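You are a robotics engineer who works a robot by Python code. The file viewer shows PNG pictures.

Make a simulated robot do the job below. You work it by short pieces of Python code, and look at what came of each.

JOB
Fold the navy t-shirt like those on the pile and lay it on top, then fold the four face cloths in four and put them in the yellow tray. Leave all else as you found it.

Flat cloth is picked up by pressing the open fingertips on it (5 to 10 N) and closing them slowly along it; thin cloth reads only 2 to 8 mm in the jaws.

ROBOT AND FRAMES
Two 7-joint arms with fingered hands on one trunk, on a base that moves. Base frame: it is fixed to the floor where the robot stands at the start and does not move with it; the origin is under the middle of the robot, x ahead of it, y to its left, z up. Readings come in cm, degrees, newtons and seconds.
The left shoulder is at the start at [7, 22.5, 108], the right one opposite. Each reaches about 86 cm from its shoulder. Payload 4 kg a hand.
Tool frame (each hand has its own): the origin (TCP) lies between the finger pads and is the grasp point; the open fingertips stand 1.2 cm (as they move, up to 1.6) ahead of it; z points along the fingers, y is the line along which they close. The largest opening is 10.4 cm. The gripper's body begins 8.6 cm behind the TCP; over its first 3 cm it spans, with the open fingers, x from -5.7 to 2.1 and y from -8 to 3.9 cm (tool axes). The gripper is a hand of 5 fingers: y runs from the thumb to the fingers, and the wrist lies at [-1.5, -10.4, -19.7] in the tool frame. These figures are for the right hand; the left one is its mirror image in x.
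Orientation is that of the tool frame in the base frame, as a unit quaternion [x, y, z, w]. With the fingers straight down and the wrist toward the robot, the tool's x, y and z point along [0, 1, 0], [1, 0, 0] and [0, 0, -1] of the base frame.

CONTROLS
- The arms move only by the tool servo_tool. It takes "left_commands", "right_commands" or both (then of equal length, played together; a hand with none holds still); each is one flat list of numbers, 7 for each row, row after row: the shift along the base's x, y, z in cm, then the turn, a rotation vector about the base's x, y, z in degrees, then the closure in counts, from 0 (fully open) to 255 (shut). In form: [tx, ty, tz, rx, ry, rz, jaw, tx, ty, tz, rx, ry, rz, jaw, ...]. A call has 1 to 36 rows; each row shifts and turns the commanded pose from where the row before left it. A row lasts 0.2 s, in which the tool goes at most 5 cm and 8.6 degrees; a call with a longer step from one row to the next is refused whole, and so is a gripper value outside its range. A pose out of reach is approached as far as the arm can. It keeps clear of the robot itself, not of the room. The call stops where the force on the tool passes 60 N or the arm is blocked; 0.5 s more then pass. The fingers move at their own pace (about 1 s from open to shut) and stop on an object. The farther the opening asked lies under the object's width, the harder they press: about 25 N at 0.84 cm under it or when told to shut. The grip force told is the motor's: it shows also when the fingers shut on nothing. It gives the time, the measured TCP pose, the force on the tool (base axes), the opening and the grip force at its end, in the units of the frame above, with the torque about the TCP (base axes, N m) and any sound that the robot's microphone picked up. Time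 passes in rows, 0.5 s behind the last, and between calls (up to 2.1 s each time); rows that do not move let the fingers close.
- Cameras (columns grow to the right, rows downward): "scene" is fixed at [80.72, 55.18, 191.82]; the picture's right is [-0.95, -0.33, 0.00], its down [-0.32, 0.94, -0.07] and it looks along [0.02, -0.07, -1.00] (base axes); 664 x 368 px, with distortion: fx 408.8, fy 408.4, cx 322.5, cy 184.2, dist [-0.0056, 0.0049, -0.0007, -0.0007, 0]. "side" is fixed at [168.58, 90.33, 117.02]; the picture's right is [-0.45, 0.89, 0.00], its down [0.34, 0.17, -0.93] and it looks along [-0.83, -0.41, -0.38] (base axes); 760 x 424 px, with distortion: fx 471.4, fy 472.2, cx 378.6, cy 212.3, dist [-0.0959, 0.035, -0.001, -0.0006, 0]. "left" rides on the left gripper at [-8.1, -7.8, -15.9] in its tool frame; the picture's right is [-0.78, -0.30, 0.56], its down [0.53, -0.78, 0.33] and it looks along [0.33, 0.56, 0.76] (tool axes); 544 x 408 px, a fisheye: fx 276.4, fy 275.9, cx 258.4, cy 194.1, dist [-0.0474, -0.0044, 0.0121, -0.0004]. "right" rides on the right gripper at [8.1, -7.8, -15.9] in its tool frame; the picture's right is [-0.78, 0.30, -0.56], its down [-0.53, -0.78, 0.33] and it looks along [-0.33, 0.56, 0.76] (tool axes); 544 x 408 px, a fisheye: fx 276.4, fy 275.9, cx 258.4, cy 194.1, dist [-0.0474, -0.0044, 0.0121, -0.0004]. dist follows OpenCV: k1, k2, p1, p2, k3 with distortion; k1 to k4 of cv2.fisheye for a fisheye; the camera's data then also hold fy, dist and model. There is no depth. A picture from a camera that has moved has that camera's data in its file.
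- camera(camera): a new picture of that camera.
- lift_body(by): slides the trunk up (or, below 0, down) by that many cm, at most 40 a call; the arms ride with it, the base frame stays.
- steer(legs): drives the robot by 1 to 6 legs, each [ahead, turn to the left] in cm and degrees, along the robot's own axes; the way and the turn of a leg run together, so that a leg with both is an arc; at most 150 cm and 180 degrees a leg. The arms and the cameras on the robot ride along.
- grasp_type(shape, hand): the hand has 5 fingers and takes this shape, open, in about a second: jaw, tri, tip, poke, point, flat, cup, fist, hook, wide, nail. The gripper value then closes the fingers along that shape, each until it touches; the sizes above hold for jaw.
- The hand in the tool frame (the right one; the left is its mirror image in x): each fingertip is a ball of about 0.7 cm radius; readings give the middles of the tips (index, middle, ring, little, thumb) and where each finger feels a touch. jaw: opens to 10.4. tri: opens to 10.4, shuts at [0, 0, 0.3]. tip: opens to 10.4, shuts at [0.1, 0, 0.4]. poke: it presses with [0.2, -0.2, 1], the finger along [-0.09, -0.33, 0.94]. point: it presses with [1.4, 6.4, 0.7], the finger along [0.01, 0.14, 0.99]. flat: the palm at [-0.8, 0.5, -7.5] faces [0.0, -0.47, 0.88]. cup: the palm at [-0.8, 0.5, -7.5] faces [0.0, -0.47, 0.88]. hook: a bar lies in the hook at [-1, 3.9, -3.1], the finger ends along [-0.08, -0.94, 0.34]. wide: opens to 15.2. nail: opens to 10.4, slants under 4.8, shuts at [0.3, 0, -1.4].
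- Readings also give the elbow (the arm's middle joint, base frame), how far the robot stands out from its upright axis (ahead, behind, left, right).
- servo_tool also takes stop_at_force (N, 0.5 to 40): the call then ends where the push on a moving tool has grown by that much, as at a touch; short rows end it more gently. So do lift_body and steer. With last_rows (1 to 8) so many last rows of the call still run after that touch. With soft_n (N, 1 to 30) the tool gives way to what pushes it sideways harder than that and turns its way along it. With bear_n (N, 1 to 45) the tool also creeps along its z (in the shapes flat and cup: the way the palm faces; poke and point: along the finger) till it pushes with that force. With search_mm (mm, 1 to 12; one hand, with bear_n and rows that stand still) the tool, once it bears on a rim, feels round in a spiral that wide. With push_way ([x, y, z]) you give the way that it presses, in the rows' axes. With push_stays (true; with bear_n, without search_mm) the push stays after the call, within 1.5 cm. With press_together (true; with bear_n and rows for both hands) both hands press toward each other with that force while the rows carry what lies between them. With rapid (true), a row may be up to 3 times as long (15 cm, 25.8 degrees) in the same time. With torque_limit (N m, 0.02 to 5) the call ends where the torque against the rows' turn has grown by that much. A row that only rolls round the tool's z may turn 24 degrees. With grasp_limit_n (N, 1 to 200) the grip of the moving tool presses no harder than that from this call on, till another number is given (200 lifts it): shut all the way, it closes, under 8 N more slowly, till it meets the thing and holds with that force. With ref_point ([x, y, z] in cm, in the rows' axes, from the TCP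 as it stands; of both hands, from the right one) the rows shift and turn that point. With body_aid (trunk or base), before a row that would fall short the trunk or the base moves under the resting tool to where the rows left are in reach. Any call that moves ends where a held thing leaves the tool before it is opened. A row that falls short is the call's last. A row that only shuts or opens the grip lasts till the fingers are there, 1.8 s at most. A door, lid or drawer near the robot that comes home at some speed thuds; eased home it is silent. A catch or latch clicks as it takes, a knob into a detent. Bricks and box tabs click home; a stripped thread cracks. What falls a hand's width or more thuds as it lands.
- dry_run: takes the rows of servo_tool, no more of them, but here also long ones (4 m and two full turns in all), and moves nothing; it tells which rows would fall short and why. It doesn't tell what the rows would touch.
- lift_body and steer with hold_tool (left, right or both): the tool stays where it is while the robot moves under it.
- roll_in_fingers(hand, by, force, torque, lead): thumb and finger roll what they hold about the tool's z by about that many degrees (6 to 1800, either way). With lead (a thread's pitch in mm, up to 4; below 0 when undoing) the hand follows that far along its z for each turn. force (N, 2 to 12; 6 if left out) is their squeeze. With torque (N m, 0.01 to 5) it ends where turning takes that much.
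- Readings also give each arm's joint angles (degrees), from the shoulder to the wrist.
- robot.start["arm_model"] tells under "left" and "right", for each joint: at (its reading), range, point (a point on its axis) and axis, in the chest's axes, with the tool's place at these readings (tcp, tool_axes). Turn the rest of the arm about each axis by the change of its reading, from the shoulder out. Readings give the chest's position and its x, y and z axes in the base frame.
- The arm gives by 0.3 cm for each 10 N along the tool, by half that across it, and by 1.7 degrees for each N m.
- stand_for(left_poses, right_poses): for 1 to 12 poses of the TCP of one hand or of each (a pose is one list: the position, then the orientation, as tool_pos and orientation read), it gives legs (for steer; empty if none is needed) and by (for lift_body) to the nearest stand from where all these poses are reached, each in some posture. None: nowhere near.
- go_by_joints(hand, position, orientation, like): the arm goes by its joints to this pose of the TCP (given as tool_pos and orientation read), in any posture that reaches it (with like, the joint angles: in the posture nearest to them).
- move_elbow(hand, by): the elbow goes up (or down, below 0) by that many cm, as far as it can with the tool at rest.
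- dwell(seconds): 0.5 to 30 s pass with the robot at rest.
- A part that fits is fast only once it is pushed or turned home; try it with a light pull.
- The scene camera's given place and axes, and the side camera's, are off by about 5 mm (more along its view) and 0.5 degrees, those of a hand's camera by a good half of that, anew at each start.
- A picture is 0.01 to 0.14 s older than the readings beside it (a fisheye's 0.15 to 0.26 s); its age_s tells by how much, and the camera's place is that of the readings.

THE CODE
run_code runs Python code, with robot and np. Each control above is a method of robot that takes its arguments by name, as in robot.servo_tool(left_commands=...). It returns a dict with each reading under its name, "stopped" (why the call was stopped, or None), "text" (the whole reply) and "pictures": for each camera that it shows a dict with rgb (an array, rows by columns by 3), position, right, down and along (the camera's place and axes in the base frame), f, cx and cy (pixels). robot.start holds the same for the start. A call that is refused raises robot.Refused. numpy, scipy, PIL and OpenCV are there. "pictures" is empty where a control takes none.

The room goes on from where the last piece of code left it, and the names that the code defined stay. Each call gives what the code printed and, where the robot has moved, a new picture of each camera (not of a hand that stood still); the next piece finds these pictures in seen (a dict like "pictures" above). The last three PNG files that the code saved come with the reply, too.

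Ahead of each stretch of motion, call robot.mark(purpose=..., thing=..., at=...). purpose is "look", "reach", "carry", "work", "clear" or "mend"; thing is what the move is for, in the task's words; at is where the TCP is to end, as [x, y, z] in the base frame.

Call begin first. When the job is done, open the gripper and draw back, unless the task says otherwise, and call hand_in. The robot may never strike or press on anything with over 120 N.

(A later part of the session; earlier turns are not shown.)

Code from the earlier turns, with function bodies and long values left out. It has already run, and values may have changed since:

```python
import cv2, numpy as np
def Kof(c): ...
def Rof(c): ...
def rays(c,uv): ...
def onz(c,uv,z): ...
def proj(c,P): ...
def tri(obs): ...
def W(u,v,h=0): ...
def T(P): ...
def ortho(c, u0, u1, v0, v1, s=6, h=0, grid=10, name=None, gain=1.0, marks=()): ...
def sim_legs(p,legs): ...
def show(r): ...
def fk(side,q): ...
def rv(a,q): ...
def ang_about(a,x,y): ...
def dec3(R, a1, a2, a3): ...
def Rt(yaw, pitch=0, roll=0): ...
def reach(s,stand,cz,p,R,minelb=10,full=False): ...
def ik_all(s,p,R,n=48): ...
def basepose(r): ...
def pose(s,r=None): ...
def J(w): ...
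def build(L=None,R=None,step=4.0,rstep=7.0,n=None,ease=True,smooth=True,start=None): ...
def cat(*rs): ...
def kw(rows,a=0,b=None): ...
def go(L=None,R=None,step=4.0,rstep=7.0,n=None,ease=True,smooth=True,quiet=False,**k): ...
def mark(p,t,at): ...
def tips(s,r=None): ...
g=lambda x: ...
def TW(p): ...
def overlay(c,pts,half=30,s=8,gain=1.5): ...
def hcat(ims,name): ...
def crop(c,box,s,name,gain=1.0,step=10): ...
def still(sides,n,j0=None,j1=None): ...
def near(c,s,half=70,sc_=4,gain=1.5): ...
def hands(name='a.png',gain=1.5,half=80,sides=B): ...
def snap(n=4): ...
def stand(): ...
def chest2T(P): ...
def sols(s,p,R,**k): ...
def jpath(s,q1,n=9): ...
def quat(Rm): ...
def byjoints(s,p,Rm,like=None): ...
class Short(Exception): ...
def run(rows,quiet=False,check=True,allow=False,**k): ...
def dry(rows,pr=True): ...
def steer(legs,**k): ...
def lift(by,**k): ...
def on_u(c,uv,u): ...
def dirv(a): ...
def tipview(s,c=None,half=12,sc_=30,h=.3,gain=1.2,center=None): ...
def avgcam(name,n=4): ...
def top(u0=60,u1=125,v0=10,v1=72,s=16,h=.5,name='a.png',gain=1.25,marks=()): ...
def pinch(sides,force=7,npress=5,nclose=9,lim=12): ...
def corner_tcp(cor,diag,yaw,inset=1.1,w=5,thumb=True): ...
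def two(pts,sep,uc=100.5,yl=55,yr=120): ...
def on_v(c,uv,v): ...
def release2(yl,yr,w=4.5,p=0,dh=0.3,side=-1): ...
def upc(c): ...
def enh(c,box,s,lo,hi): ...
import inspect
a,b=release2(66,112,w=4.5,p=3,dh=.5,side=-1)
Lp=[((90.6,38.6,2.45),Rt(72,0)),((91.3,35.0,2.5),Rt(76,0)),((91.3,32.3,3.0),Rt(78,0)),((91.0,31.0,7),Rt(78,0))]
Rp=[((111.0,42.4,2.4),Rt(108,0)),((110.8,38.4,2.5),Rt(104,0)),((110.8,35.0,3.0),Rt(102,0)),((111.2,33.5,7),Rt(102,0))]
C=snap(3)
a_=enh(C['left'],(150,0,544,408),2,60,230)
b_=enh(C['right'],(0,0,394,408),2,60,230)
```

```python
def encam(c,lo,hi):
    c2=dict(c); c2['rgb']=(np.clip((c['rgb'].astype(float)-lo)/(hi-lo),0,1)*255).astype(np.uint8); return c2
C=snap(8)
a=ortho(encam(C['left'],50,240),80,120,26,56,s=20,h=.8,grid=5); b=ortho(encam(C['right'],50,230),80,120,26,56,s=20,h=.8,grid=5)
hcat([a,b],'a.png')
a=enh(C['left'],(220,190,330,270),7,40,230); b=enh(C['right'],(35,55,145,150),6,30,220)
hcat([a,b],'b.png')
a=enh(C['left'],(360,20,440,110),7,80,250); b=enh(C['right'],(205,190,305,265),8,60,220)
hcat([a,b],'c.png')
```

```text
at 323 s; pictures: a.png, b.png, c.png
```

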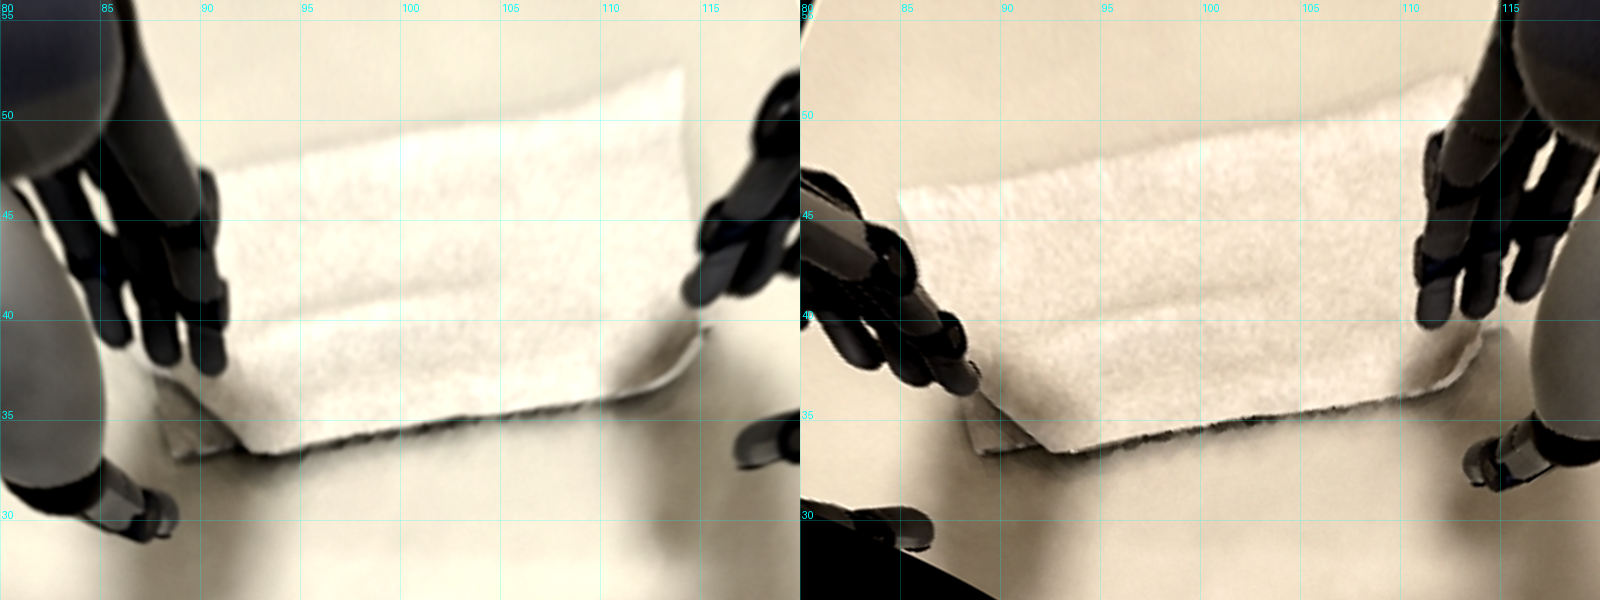

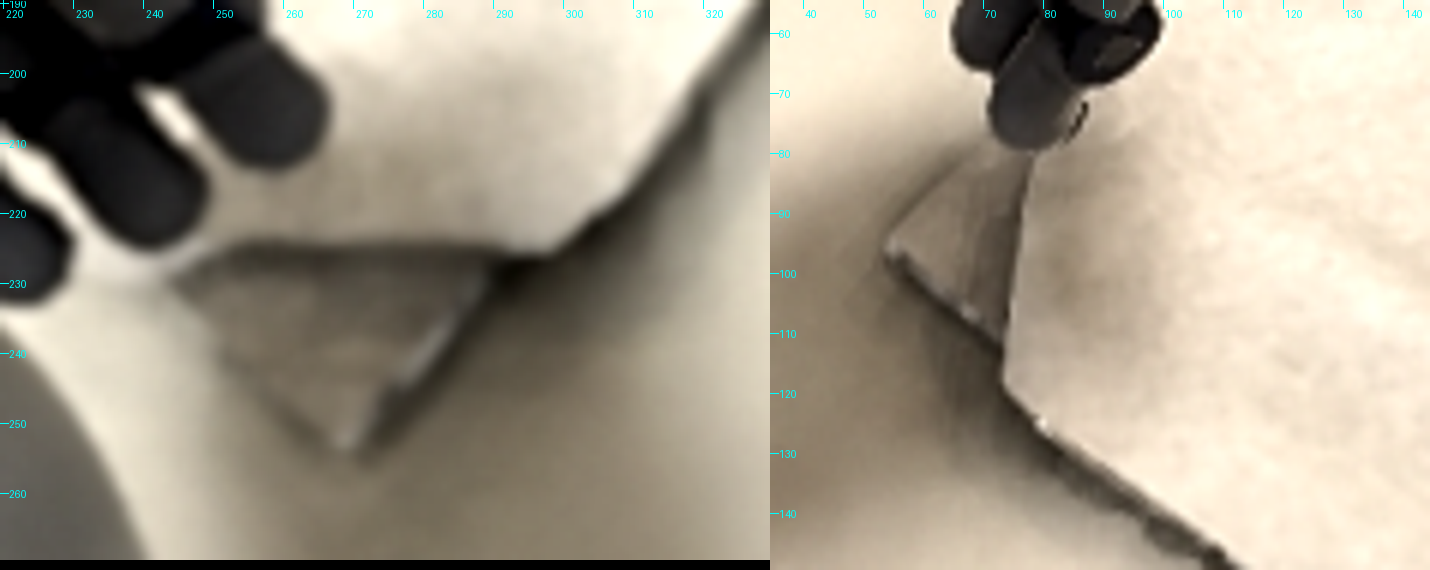

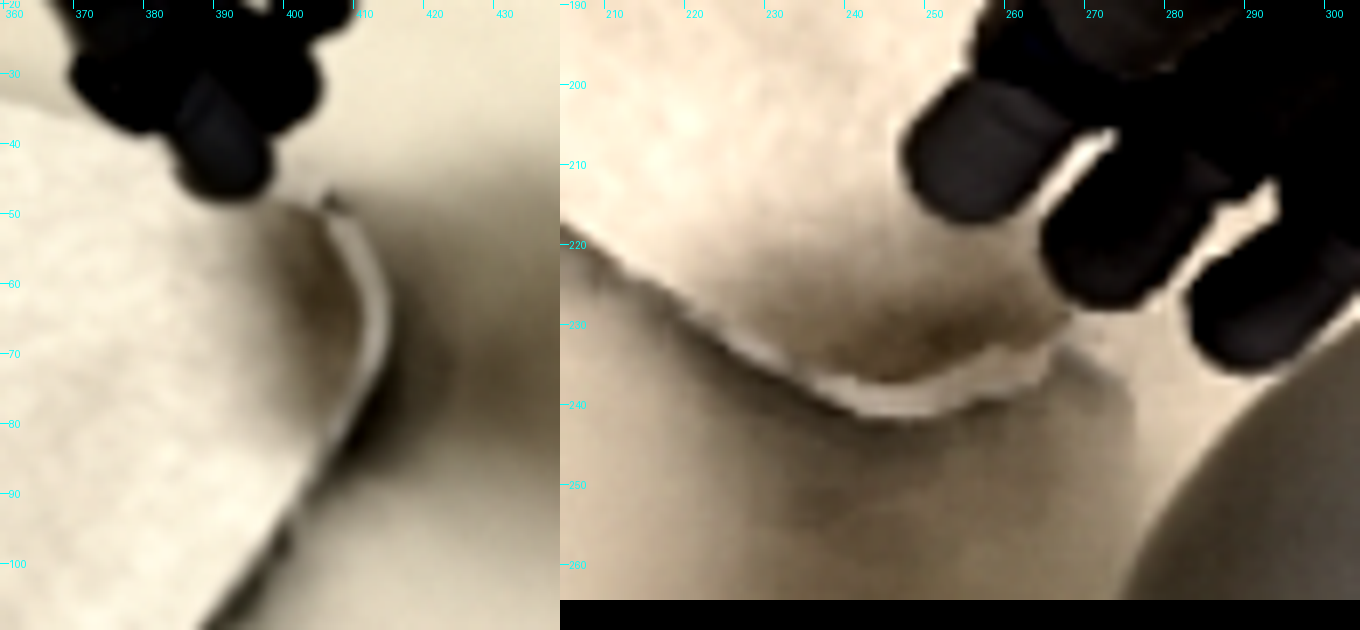

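```python
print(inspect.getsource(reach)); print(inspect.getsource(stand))
st=stand(); print(st)
c=avgcam('scene',12)
ortho(c,-3,30,-3,58,s=22,h=1.5,grid=5,name='a.png',gain=1.7)
cs=avgcam('side',12)
crop(cs,(300,135,500,195),7,'b.png',gain=1.6)
for p,R in [((100.5,41.7,2),Rt(190,2)),((100.5,41.7,18),Rt(190,2)),((130,50,23),Rt(95,5)),((160,56,23),Rt(20,25)),((171,56,22),Rt(0,35)),((171,56,22),Rt(0,25)),((172,56,17),Rt(0,35)),((172,56,17),Rt(0,25)),((167,56,13.5),Rt(0,25)),((162,56,9.5),Rt(0,22)),((158.5,56,5.5),Rt(0,20)),((156,56,3.2),Rt(0,20)),((155,56,3.6),Rt(0,8))]:
    print(p,reach('right',st,116.1,p,R))
```

```text
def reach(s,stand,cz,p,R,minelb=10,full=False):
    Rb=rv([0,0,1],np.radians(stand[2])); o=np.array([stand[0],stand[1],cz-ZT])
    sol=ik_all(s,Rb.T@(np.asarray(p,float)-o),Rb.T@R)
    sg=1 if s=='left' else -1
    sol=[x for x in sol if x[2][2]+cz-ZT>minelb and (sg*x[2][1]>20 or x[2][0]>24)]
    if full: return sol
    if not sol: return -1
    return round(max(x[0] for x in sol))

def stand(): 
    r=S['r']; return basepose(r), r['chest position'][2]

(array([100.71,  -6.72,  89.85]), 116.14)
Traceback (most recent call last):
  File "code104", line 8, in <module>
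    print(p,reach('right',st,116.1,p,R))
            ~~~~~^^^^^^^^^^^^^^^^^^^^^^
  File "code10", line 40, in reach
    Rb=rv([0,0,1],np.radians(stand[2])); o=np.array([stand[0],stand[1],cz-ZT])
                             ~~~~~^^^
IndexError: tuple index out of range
at 323 s; pictures: a.png, b.png
```

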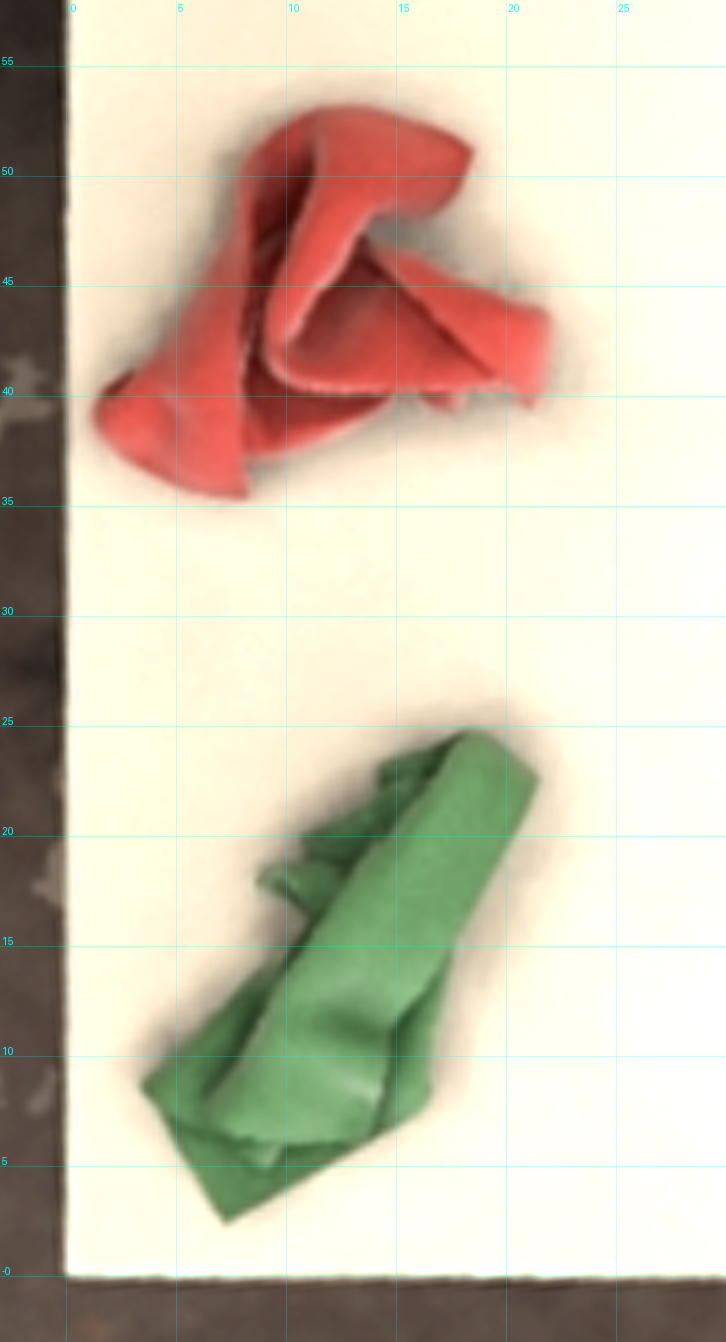

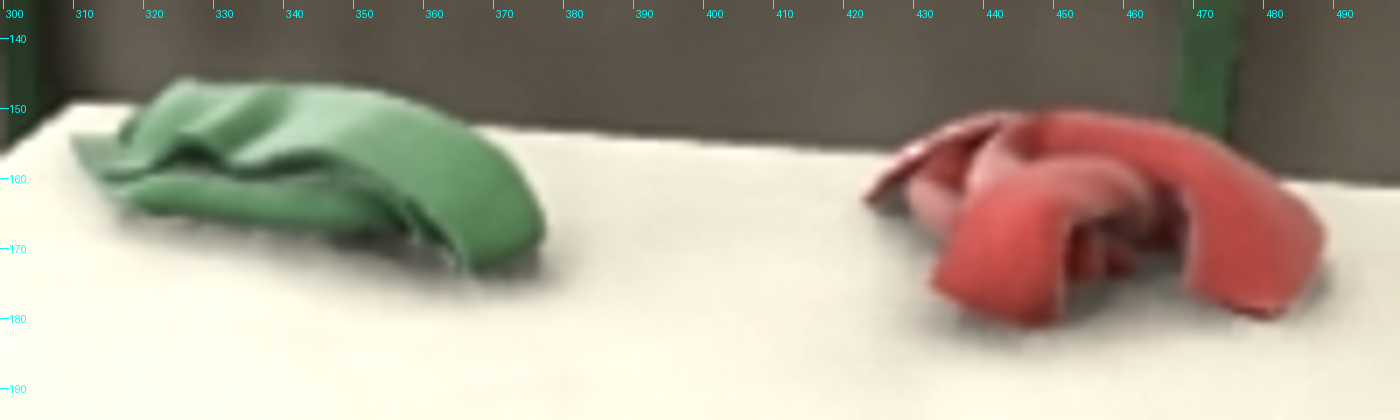

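```python
st=stand()[0]; cz=stand()[1]
for p,R in [((100.5,41.7,2),Rt(190,2)),((100.5,41.7,18),Rt(190,2)),((100.5,41.7,2),Rt(10,2)),((130,50,23),Rt(95,5)),((160,56,23),Rt(20,25)),((171,56,22),Rt(0,35)),((171,56,22),Rt(0,25)),((172,56,17),Rt(0,35)),((172,56,17),Rt(0,25)),((167,56,13.5),Rt(0,25)),((162,56,9.5),Rt(0,22)),((158.5,56,5.5),Rt(0,20)),((156,56,3.2),Rt(0,20)),((155,56,3.6),Rt(0,8))]:
    print(p,reach('right',st,cz,p,R))
for p in [(7.5,5,2),(9,8,5),(11,10,5),(15,16,5),(19,21,3),(20,42,3),(17,42,3),(8,37,3)]:
    print(p,[(y,pt,reach('left',st,cz,p,Rt(y,pt))) for y in (100,120,140,160,180,200,220,240) for pt in (3,20)])
```

```text
(100.5, 41.7, 2) 51
(100.5, 41.7, 18) 50
(100.5, 41.7, 2) 14
(130, 50, 23) 33
(160, 56, 23) 35
(171, 56, 22) 40
(171, 56, 22) 35
(172, 56, 17) 34
(172, 56, 17) 29
(167, 56, 13.5) 41
(162, 56, 9.5) 38
(158.5, 56, 5.5) 35
(156, 56, 3.2) 34
(155, 56, 3.6) 35
(7.5, 5, 2) [(100, 3, -1), (100, 20, -1), (120, 3, -1), (120, 20, -1), (140, 3, -1), (140, 20, 32), (160, 3, 33), (160, 20, 52), (180, 3, 40), (180, 20, 58), (200, 3, 37), (200, 20, 53), (220, 3, 18), (220, 20, 36), (240, 3, -1), (240, 20, -1)]
(9, 8, 5) [(100, 3, -1), (100, 20, -1), (120, 3, -1), (120, 20, -1), (140, 3, 30), (140, 20, 47), (160, 3, 45), (160, 20, 60), (180, 3, 50), (180, 20, 63), (200, 3, 46), (200, 20, 60), (220, 3, 33), (220, 20, 45), (240, 3, -1), (240, 20, -1)]
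(11, 10, 5) [(100, 3, -1), (100, 20, -1), (120, 3, 14), (120, 20, 30), (140, 3, 43), (140, 20, 56), (160, 3, 51), (160, 20, 61), (180, 3, 53), (180, 20, 60), (200, 3, 54), (200, 20, 59), (220, 3, 42), (220, 20, 51), (240, 3, -1), (240, 20, -1)]
(15, 16, 5) [(100, 3, 13), (100, 20, 14), (120, 3, 45), (120, 20, 50), (140, 3, 48), (140, 20, 58), (160, 3, 49), (160, 20, 58), (180, 3, 55), (180, 20, 54), (200, 3, 57), (200, 20, 53), (220, 3, 51), (220, 20, 55), (240, 3, 30), (240, 20, 25)]
(19, 21, 3) [(100, 3, 41), (100, 20, 43), (120, 3, 47), (120, 20, 55), (140, 3, 50), (140, 20, 55), (160, 3, 50), (160, 20, 52), (180, 3, 51), (180, 20, 48), (200, 3, 51), (200, 20, 48), (220, 3, 54), (220, 20, 48), (240, 3, 37), (240, 20, 27)]
(20, 42, 3) [(100, 3, -1), (100, 20, -1), (120, 3, 19), (120, 20, 44), (140, 3, 35), (140, 20, 55), (160, 3, 36), (160, 20, 55), (180, 3, 25), (180, 20, 43), (200, 3, -1), (200, 20, -1), (220, 3, -1), (220, 20, -1), (240, 3, -1), (240, 20, -1)]
(17, 42, 3) [(100, 3, -1), (100, 20, -1), (120, 3, -1), (120, 20, 26), (140, 3, -1), (140, 20, 43), (160, 3, -1), (160, 20, 44), (180, 3, -1), (180, 20, 29), (200, 3, -1), (200, 20, -1), (220, 3, -1), (220, 20, -1), (240, 3, -1), (240, 20, -1)]
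(8, 37, 3) [(100, 3, -1), (100, 20, -1), (120, 3, -1), (120, 20, -1), (140, 3, -1), (140, 20, -1), (160, 3, -1), (160, 20, -1), (180, 3, -1), (180, 20, -1), (200, 3, -1), (200, 20, -1), (220, 3, -1), (220, 20, -1), (240, 3, -1), (240, 20, -1)]
at 323 s; pictures: none, as the robot has not moved
```

```python
mark('reach','white face cloth: middle of the half fold',(100.5,41.7,2.0))
Lp=[((78,38,14),Rt(98,3),J(5)),((50,34,16),Rt(138,6),J(5)),((32,20,16),Rt(165,8),J(5)),((24,14,15),Rt(175,8),J(5))]
Rp=[((110,36,9),Rt(122,1),J(5)),((105,40,9),Rt(162,2),J(5)),((101,41.6,6.5),Rt(185,2),J(5)),((100.5,41.7,3.6),Rt(190,2),J(5))]
r=go(L=Lp,R=Rp,step=4.4,rstep=7.5)
C=snap(4)
top(80,125,28,58,20,0.5,'top.png',gain=1.1)
crop(C['left'],(100,0,544,408),2,'a.png',gain=1.3)
b=ortho(encam(C['right'],50,230),80,120,26,56,s=20,h=.8,grid=5,marks=[t[:2] for t in tips('right')]); b.save('b.png')
```

```text
t 327.9 stopped None base [100.7   -6.72  89.85] chest z 116.14
  left uvh [23.93 14.   14.96] F [2.7, -0.4, -2.4] w 4.92 gf 0.1 q [94.3, 124.6, -96.5, 102.8, 44.9, -70.2, 72.1] elb [ 49.94 -16.66  34.5 ]
  right uvh [100.52  41.76   3.58] F [2.0, 0.9, -0.5] w 4.94 gf 0.1 q [69.6, 28.6, -84.3, 89.8, 100.3, -56.7, -48.9] elb [137.33  28.28  25.8 ]
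at 328 s; pictures: scene, right, left, side, top.png, a.png, b.png
```

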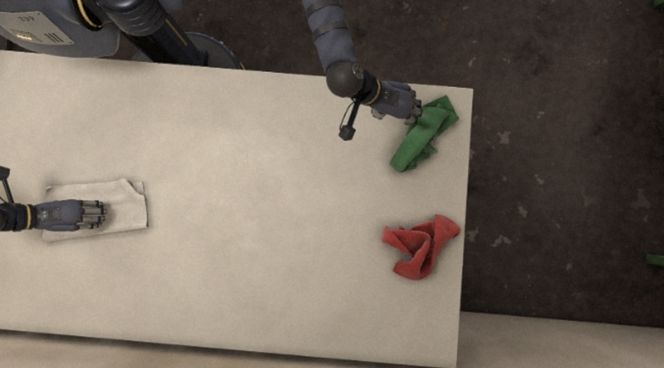

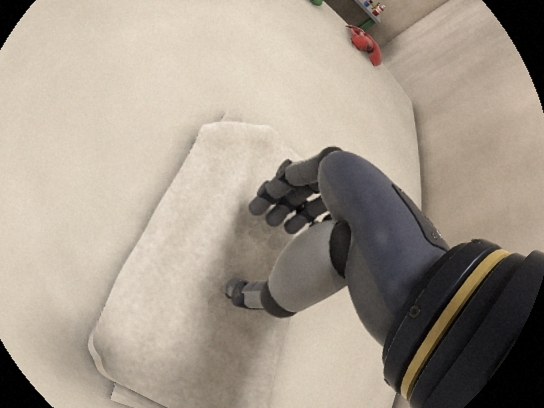

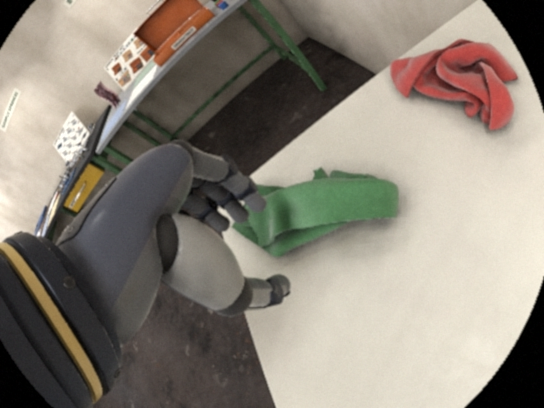

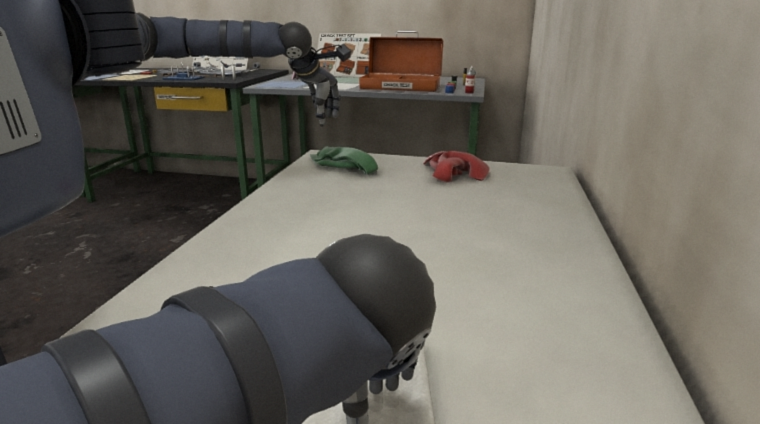

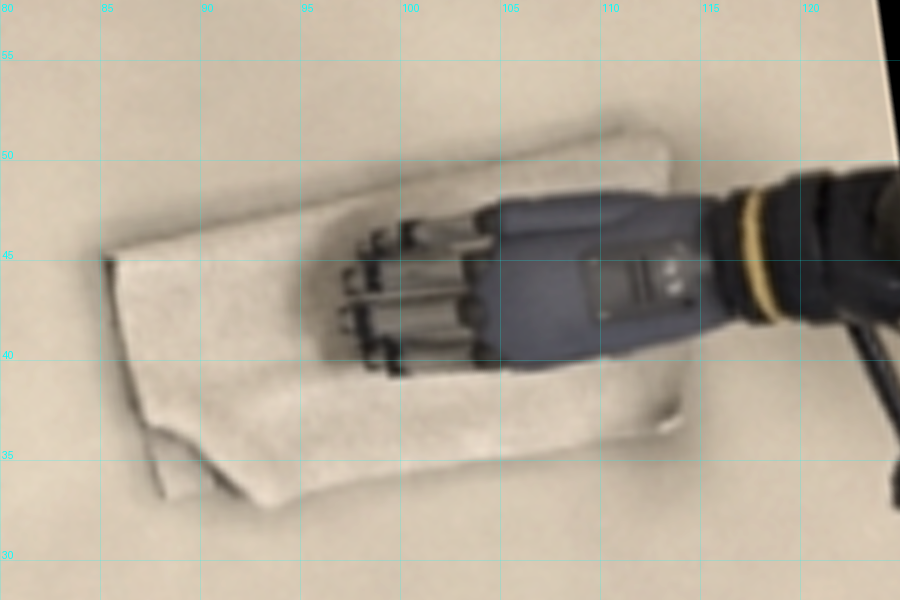

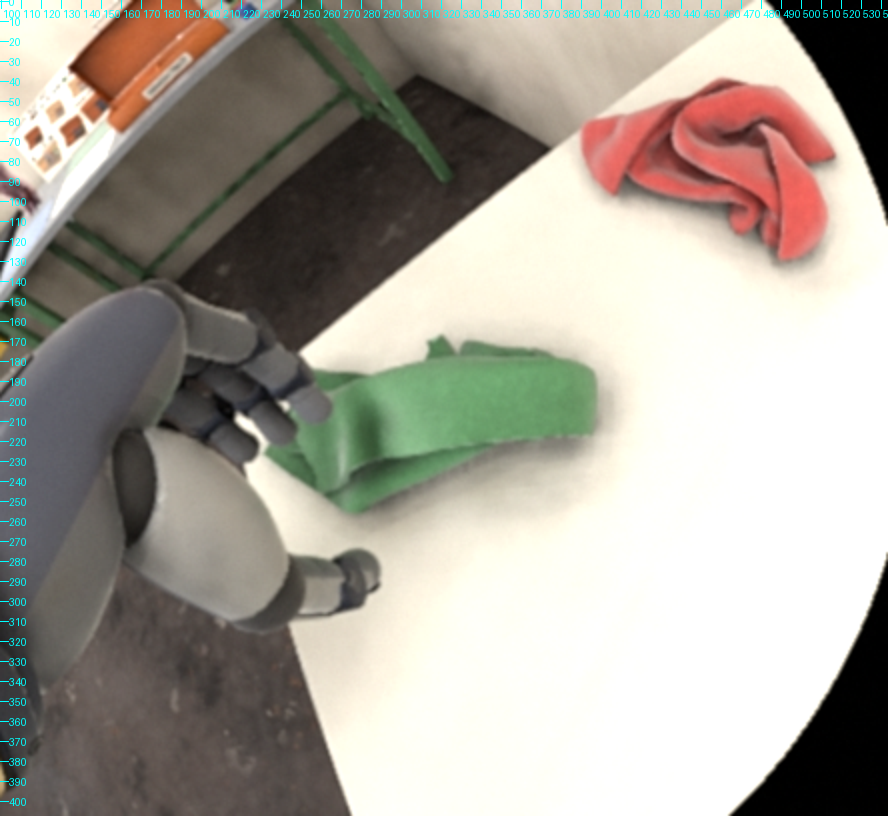

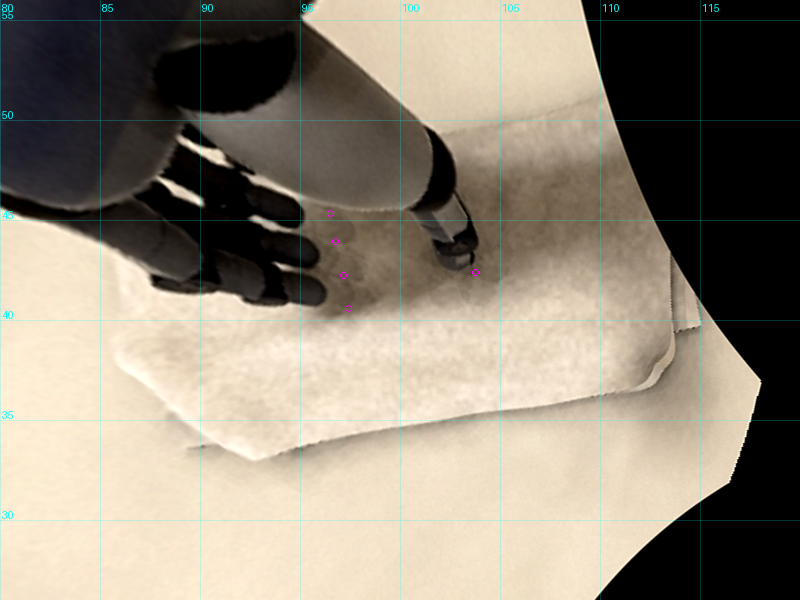

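```python
mark('work','white face cloth: pinch the middle and lift to fold in four',(100.5,41.7,17.5))
go(R=[((100.5,41.7,2.0),Rt(190,2),J(5))],n=2,ease=False,quiet=True)
r=pinch(['right'],force=8,npress=5,nclose=9)
p=pose('right')[0]
go(R=[((100.5,41.7,p[2]+2),Rt(190,2),255)],n=3,ease=False,quiet=True)
r=go(R=[((100.5,41.7,18),Rt(190,0),255)],step=2.5)
C=snap(4)
top(80,125,28,58,20,0.5,'top.png',gain=1.1)
enh(C['right'],(120,120,400,380),3,50,230).save('a.png')
enh(C['side'],(250,150,520,424),3,30,220).save('b.png')
```

```text
t 333.1 stopped None base [100.69  -6.83  89.85] chest z 116.14
  left uvh [23.95 13.94 14.96] F [3.3, 1.5, -2.1] w 4.92 gf 0.0 q [94.3, 124.6, -96.6, 102.9, 44.9, -70.2, 72.1] elb [ 49.94 -16.66  34.5 ]
  right uvh [100.26  41.65   1.45] F [0.1, 1.2, 9.3] w 1.34 gf 11.8 q [67.3, 27.4, -84.5, 87.4, 99.8, -55.9, -50.9] elb [136.77  28.11  24.6 ]
t 336.1 stopped None base [100.7   -6.72  89.85] chest z 116.2
  left uvh [23.96 14.04 14.96] F [3.3, -0.5, -2.9] w 4.92 gf 0.0 q [94.3, 124.6, -96.6, 102.9, 44.8, -70.2, 72.2] elb [ 49.94 -16.66  34.6 ]
  right uvh [100.49  41.7   18.03] F [2.2, 1.3, -2.4] w 0.96 gf 12.0 q [83.0, 28.2, -77.6, 93.7, 106.8, -69.6, -38.1] elb [137.24  29.95  32.9 ]
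at 338 s; pictures: scene, right, side, top.png, a.png, b.png
```

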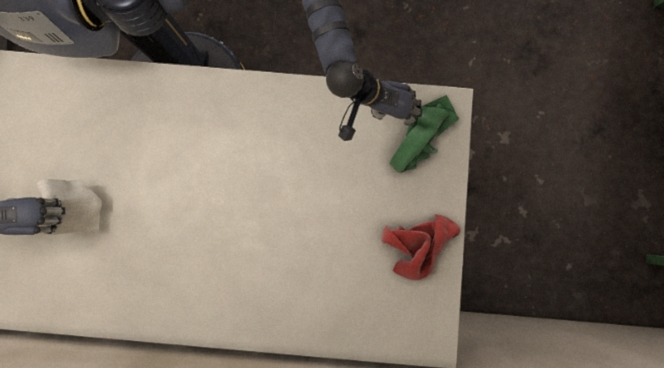

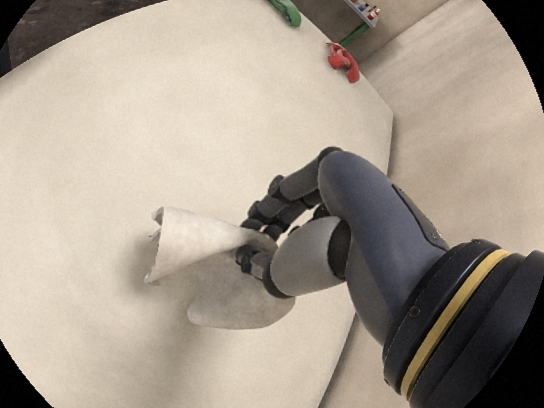

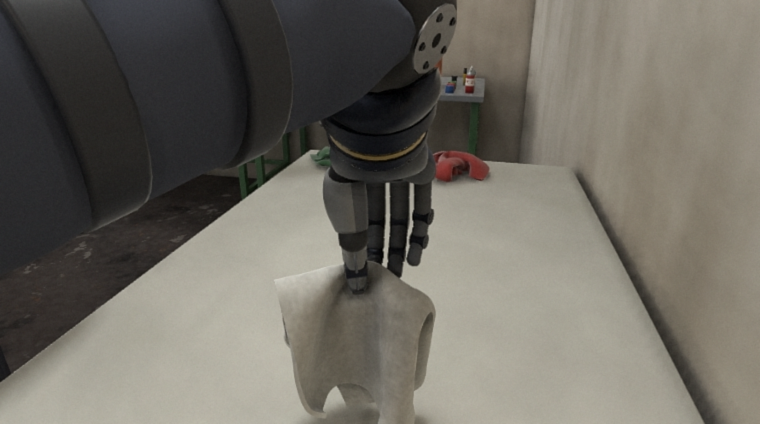

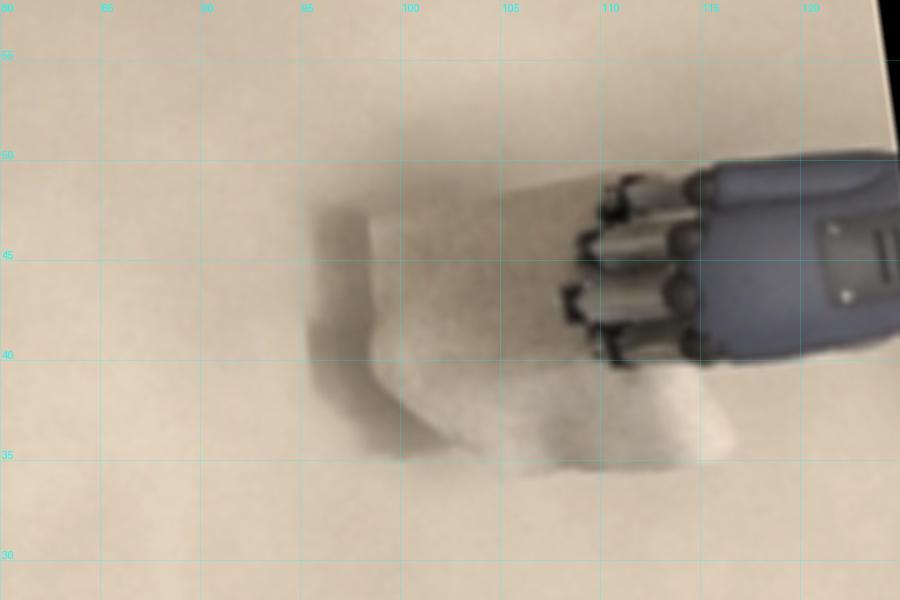

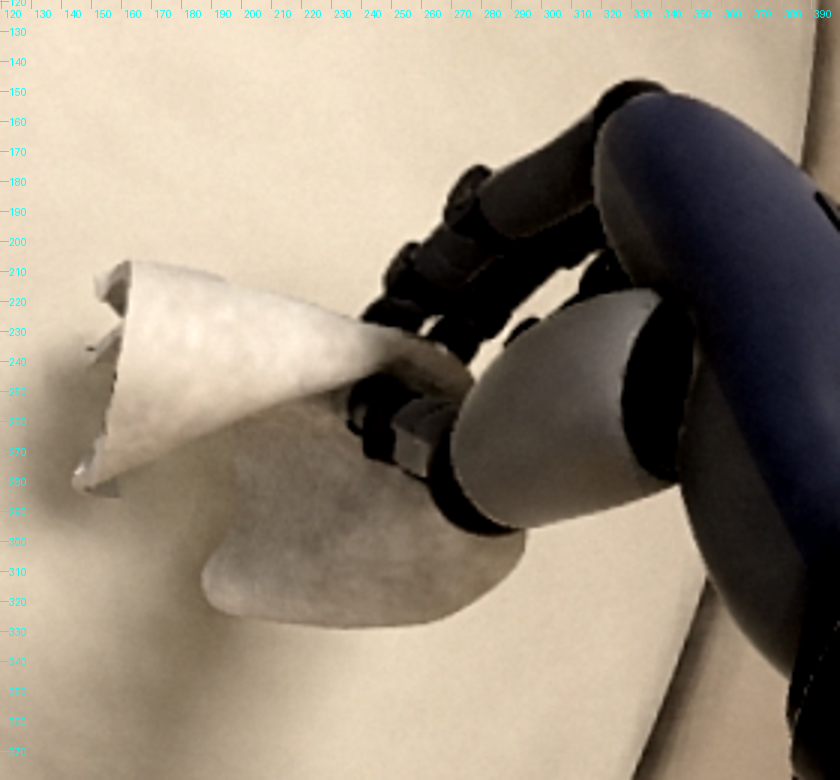

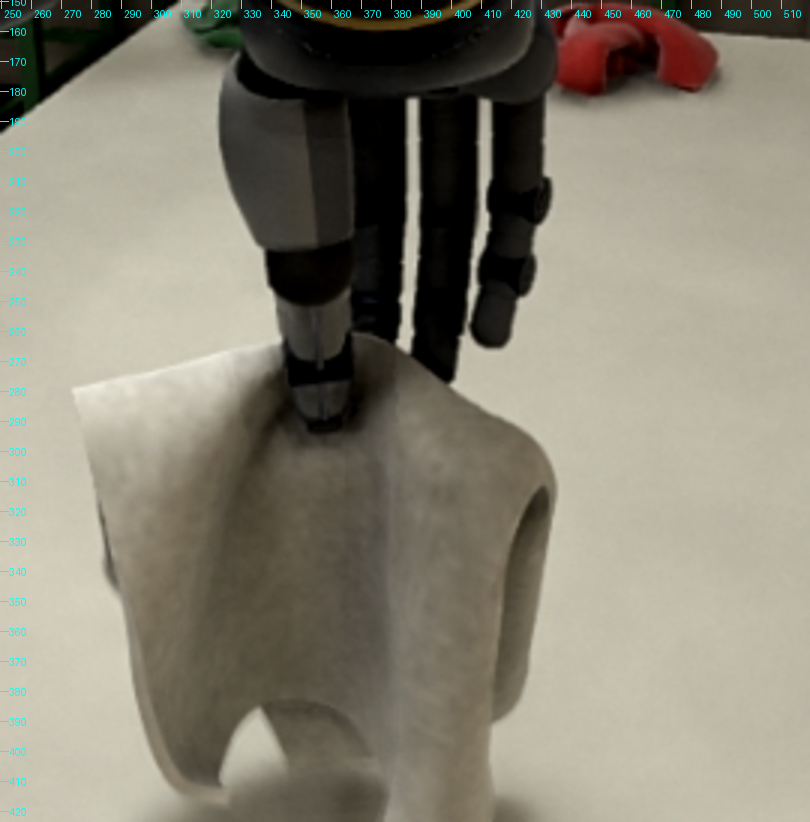

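```python
C=snap(10)
enh(C['right'],(130,190,300,340),6,70,220).save('a.png')
enh(C['side'],(260,250,450,424),5,50,190).save('b.png')
enh(C['scene'],(20,165,130,250),10,90,210).save('c.png')
for nm,pr in dict(apex=((161,207),(274,279)),).items():
    print(nm,T(tri([(C['right'],pr[0]),(C['side'],pr[1])])[0]),tri([(C['right'],pr[0]),(C['side'],pr[1])])[1])
for h in (0,3,6,9,12,15,18):
    print(h,[proj(C[k],W(100.5,41.7,h)[None])[0].round() for k in ('right','side','scene')])
```

```text
apex [102.64  35.24  18.07] [0.12, 0.12]
0 [array([176., 271.]), array([362., 439.]), array([ 94., 209.])]
3 [array([183., 269.]), array([362., 416.]), array([ 88., 209.])]
6 [array([192., 266.]), array([361., 391.]), array([ 81., 209.])]
9 [array([203., 263.]), array([361., 365.]), array([ 74., 209.])]
12 [array([216., 259.]), array([360., 338.]), array([ 67., 208.])]
15 [array([232., 253.]), array([360., 308.]), array([ 59., 208.])]
18 [array([253., 247.]), array([359., 276.]), array([ 51., 208.])]
at 338 s; pictures: a.png, b.png, c.png
```

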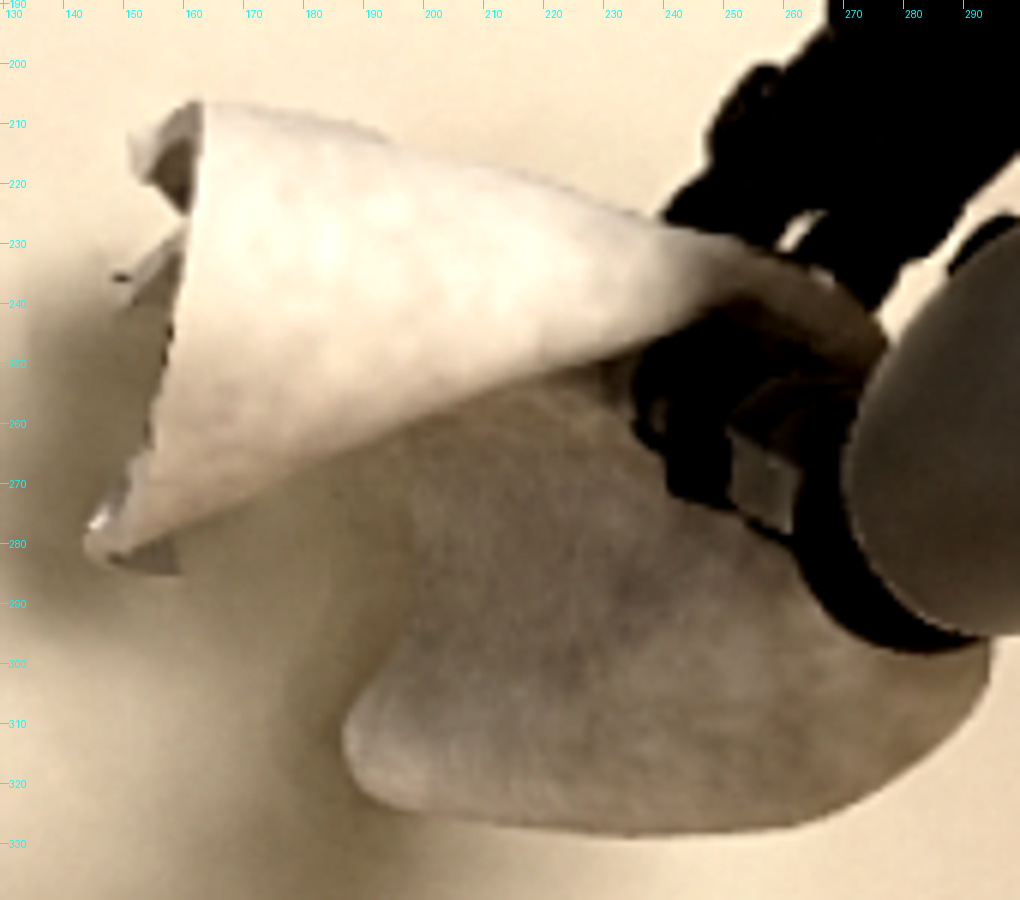

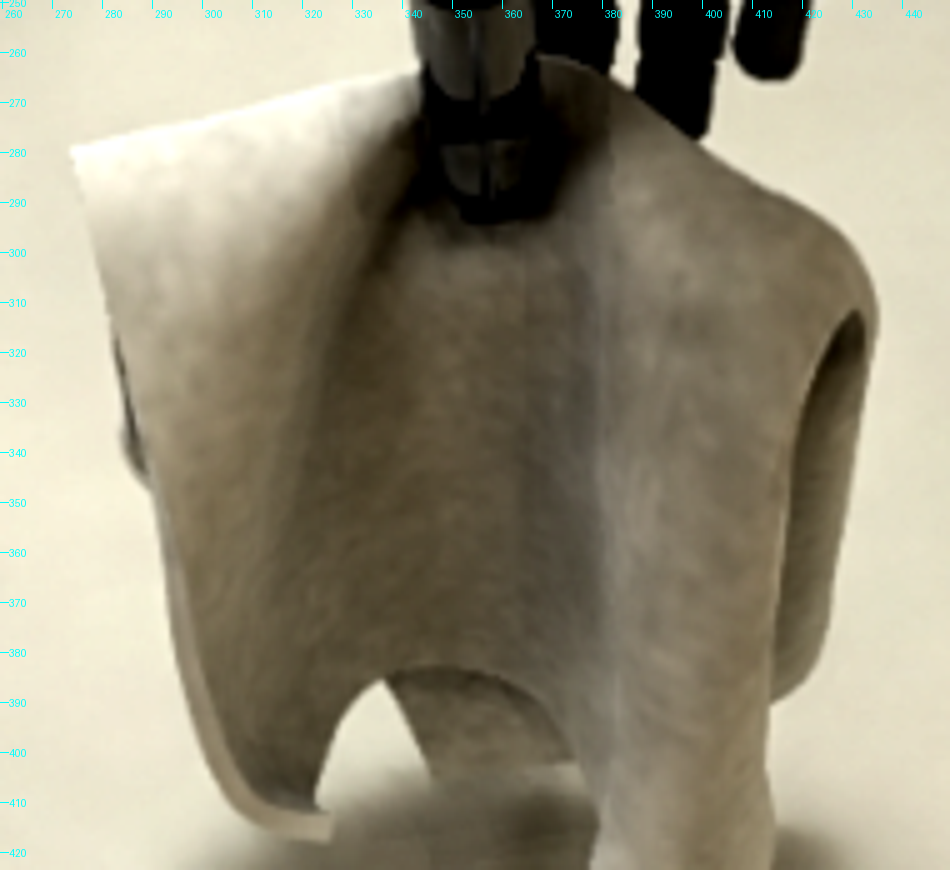

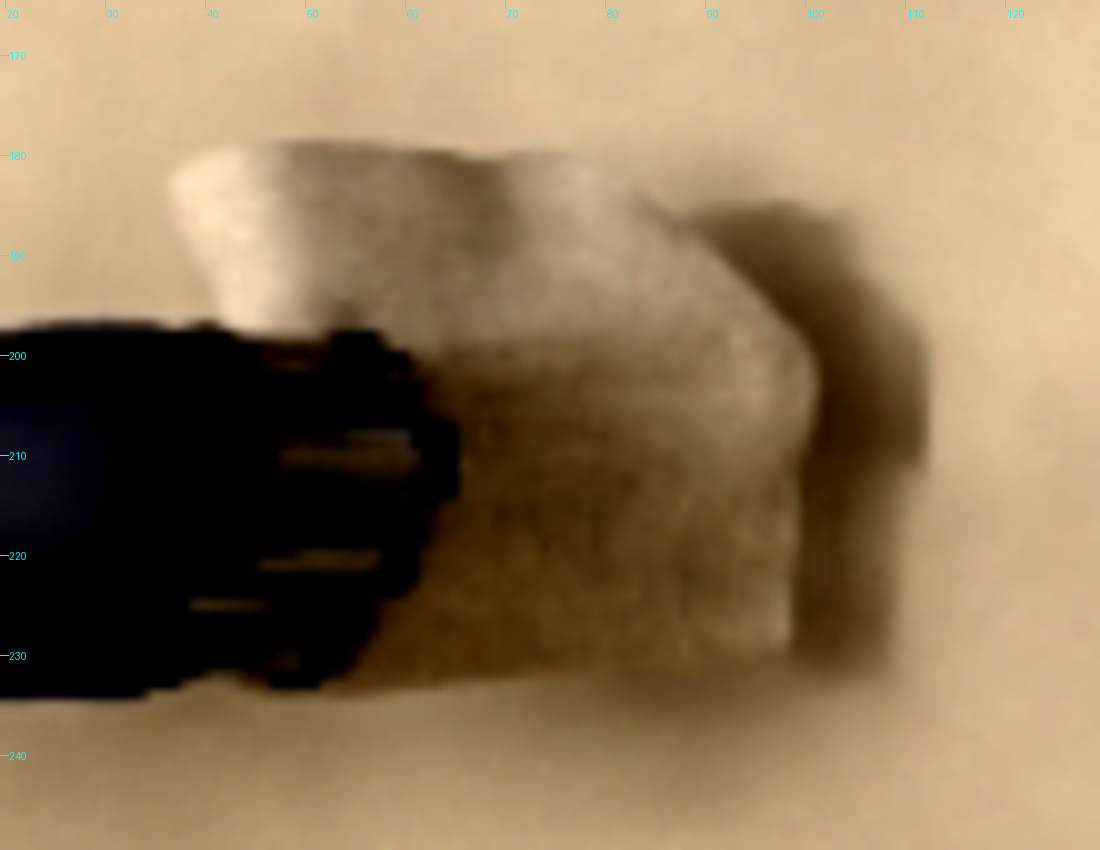

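```python
print(Rt(90,0,50).round(2))
for yaw in (80,100,120):
  for ro in (-60,-45,45,60):
    print(yaw,ro,Rt(yaw,0,ro)[:,2].round(2),[reach('left',st,cz,p,Rt(yaw,0,ro)) for p in [(92,53,22),(103,53,21),(103,53,12)]])
print([reach('right',st,cz,(110,50,28),Rt(y,0,0)) for y in (80,100,120,140)])
```

```text
[[-0.64  0.   -0.77]
 [ 0.    1.    0.  ]
 [ 0.77  0.   -0.64]]
80 -60 [ 0.85 -0.15 -0.5 ] [49, 49, 55]
80 -45 [ 0.7  -0.12 -0.71] [46, 48, 51]
80 45 [-0.7   0.12 -0.71] [25, 15, 15]
80 60 [-0.85  0.15 -0.5 ] [20, 8, 8]
100 -60 [ 0.85  0.15 -0.5 ] [33, 36, 41]
100 -45 [ 0.7   0.12 -0.71] [34, 38, 41]
100 45 [-0.7  -0.12 -0.71] [20, 6, 5]
100 60 [-0.85 -0.15 -0.5 ] [12, -1, -1]
120 -60 [ 0.75  0.43 -0.5 ] [24, 30, 36]
120 -45 [ 0.61  0.35 -0.71] [26, 34, 37]
120 45 [-0.61 -0.35 -0.71] [11, -1, -1]
120 60 [-0.75 -0.43 -0.5 ] [3, -1, -1]
[36, 40, 43, 48]
at 338 s; pictures: none, as the robot has not moved
```

```python
crop(C['left'],(215,160,345,275),8,'a.png',gain=1.5)
crop(cs,(303,138,385,182),14,'b.png',gain=1.7,step=5)
crop(c,(405,90,465,150),14,'c.png',gain=1.9,step=5)
```

```text
at 338 s; pictures: a.png, b.png, c.png
```

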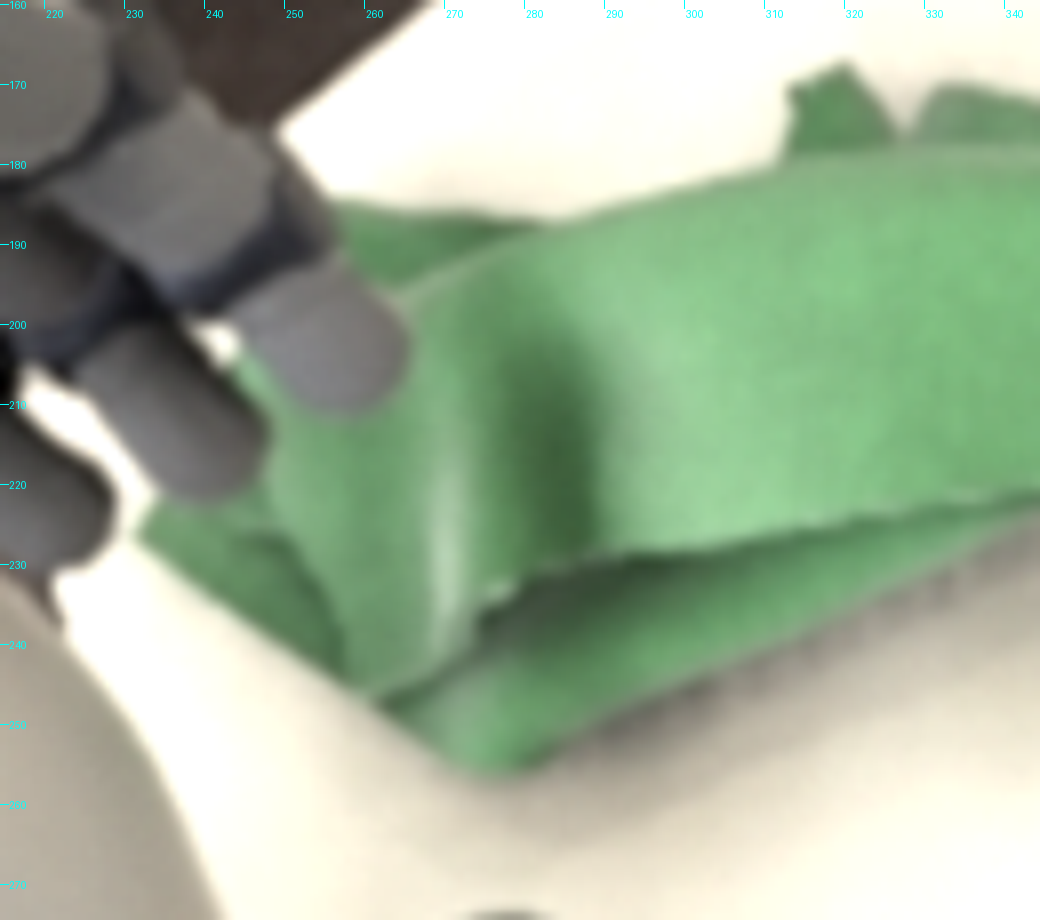

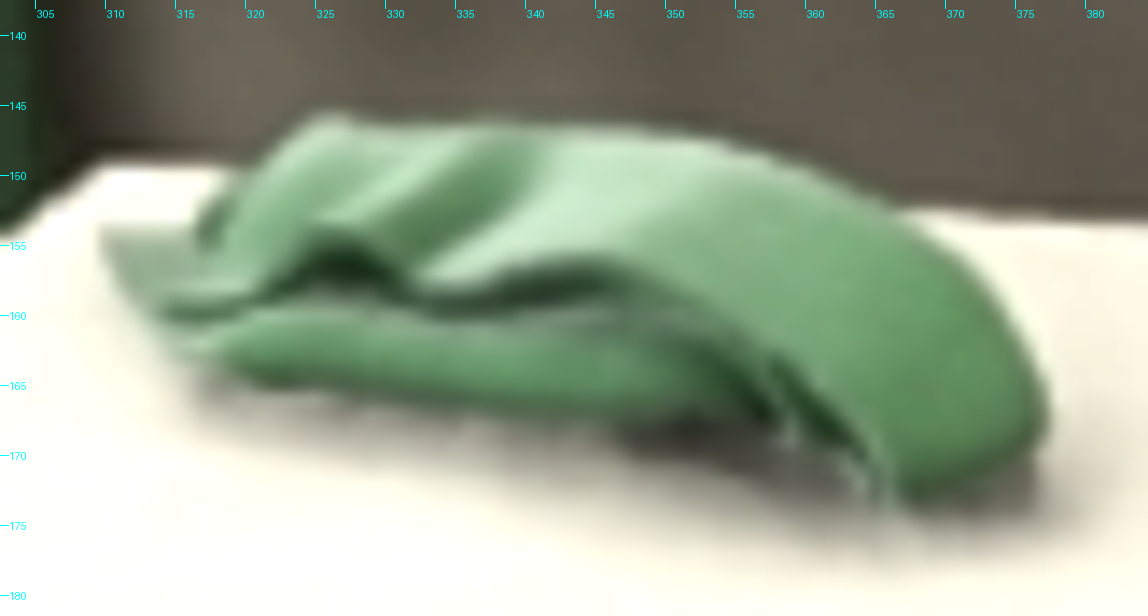

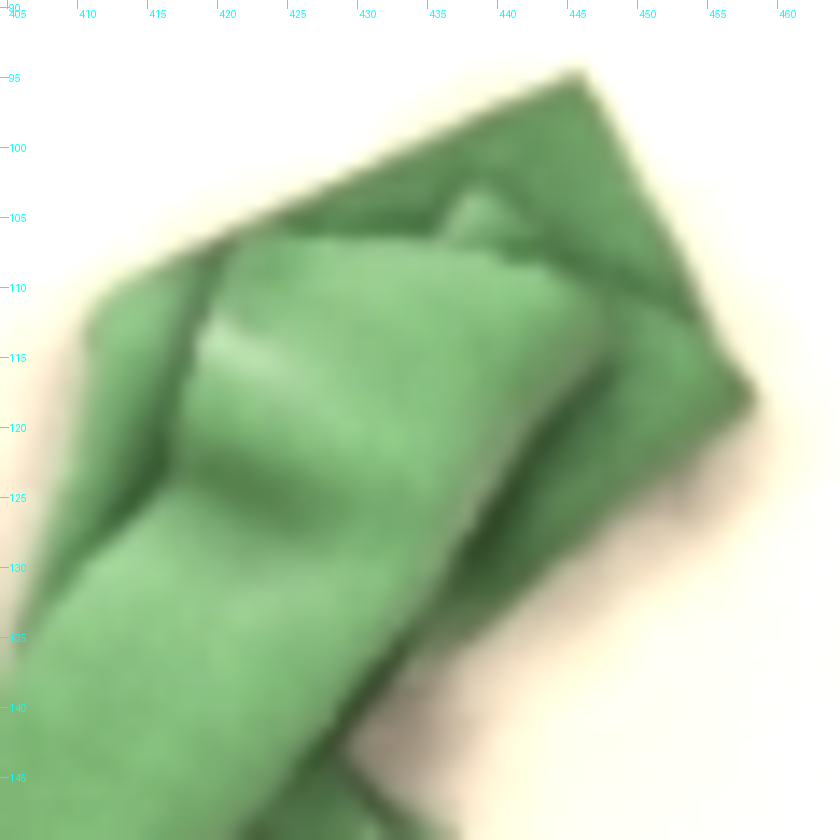

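```python
def triT(lst):
    p,e=tri(lst); return T(p).round(2),e
Lc=C['left']
for nm,(a,b,d) in dict(topcorner=((259,246),(314.5,158.5),(421.5,106.5)),wave=((271,240),(326,154),(418.7,113.5)),valley=((280,232),(333,157.5),(416.7,124)),botcorner=((231,227),(309.7,154),(445.7,94.5)),botfold=((276,256),(320,163),(410.5,112)),e2=((315,225),(345,156),(407.5,133))).items():
    print(nm,triT([(Lc,a),(cs,b),(c,d)]))
print('crest',triT([(cs,(326,146)),(c,(440,115))]), triT([(cs,(337,147)),(c,(433,126))]))
print('band end',triT([(cs,(317,153)),(c,(447,111))]))
```

```text
topcorner (array([14.  ,  6.44,  1.35]), [0.57, 0.28, 0.36])
wave (array([15.15,  9.42,  3.12]), [0.79, 0.69, 0.79])
valley (array([15.11, 11.46,  2.48]), [0.62, 0.54, 0.17])
botcorner (array([7.28, 2.42, 0.55]), [0.63, 0.31, 0.41])
botfold (array([16.79,  8.44,  1.16]), [0.43, 0.42, 0.51])
e2 (array([17.75, 15.37,  3.76]), [0.58, 0.79, 0.97])
crest (array([9.27, 8.53, 4.  ]), [0.33, 0.33]) (array([10.99, 12.02,  4.37]), [0.07, 0.07])
band end (array([6.82, 5.69, 1.05]), [1.12, 1.12])
at 338 s; pictures: none, as the robot has not moved
```

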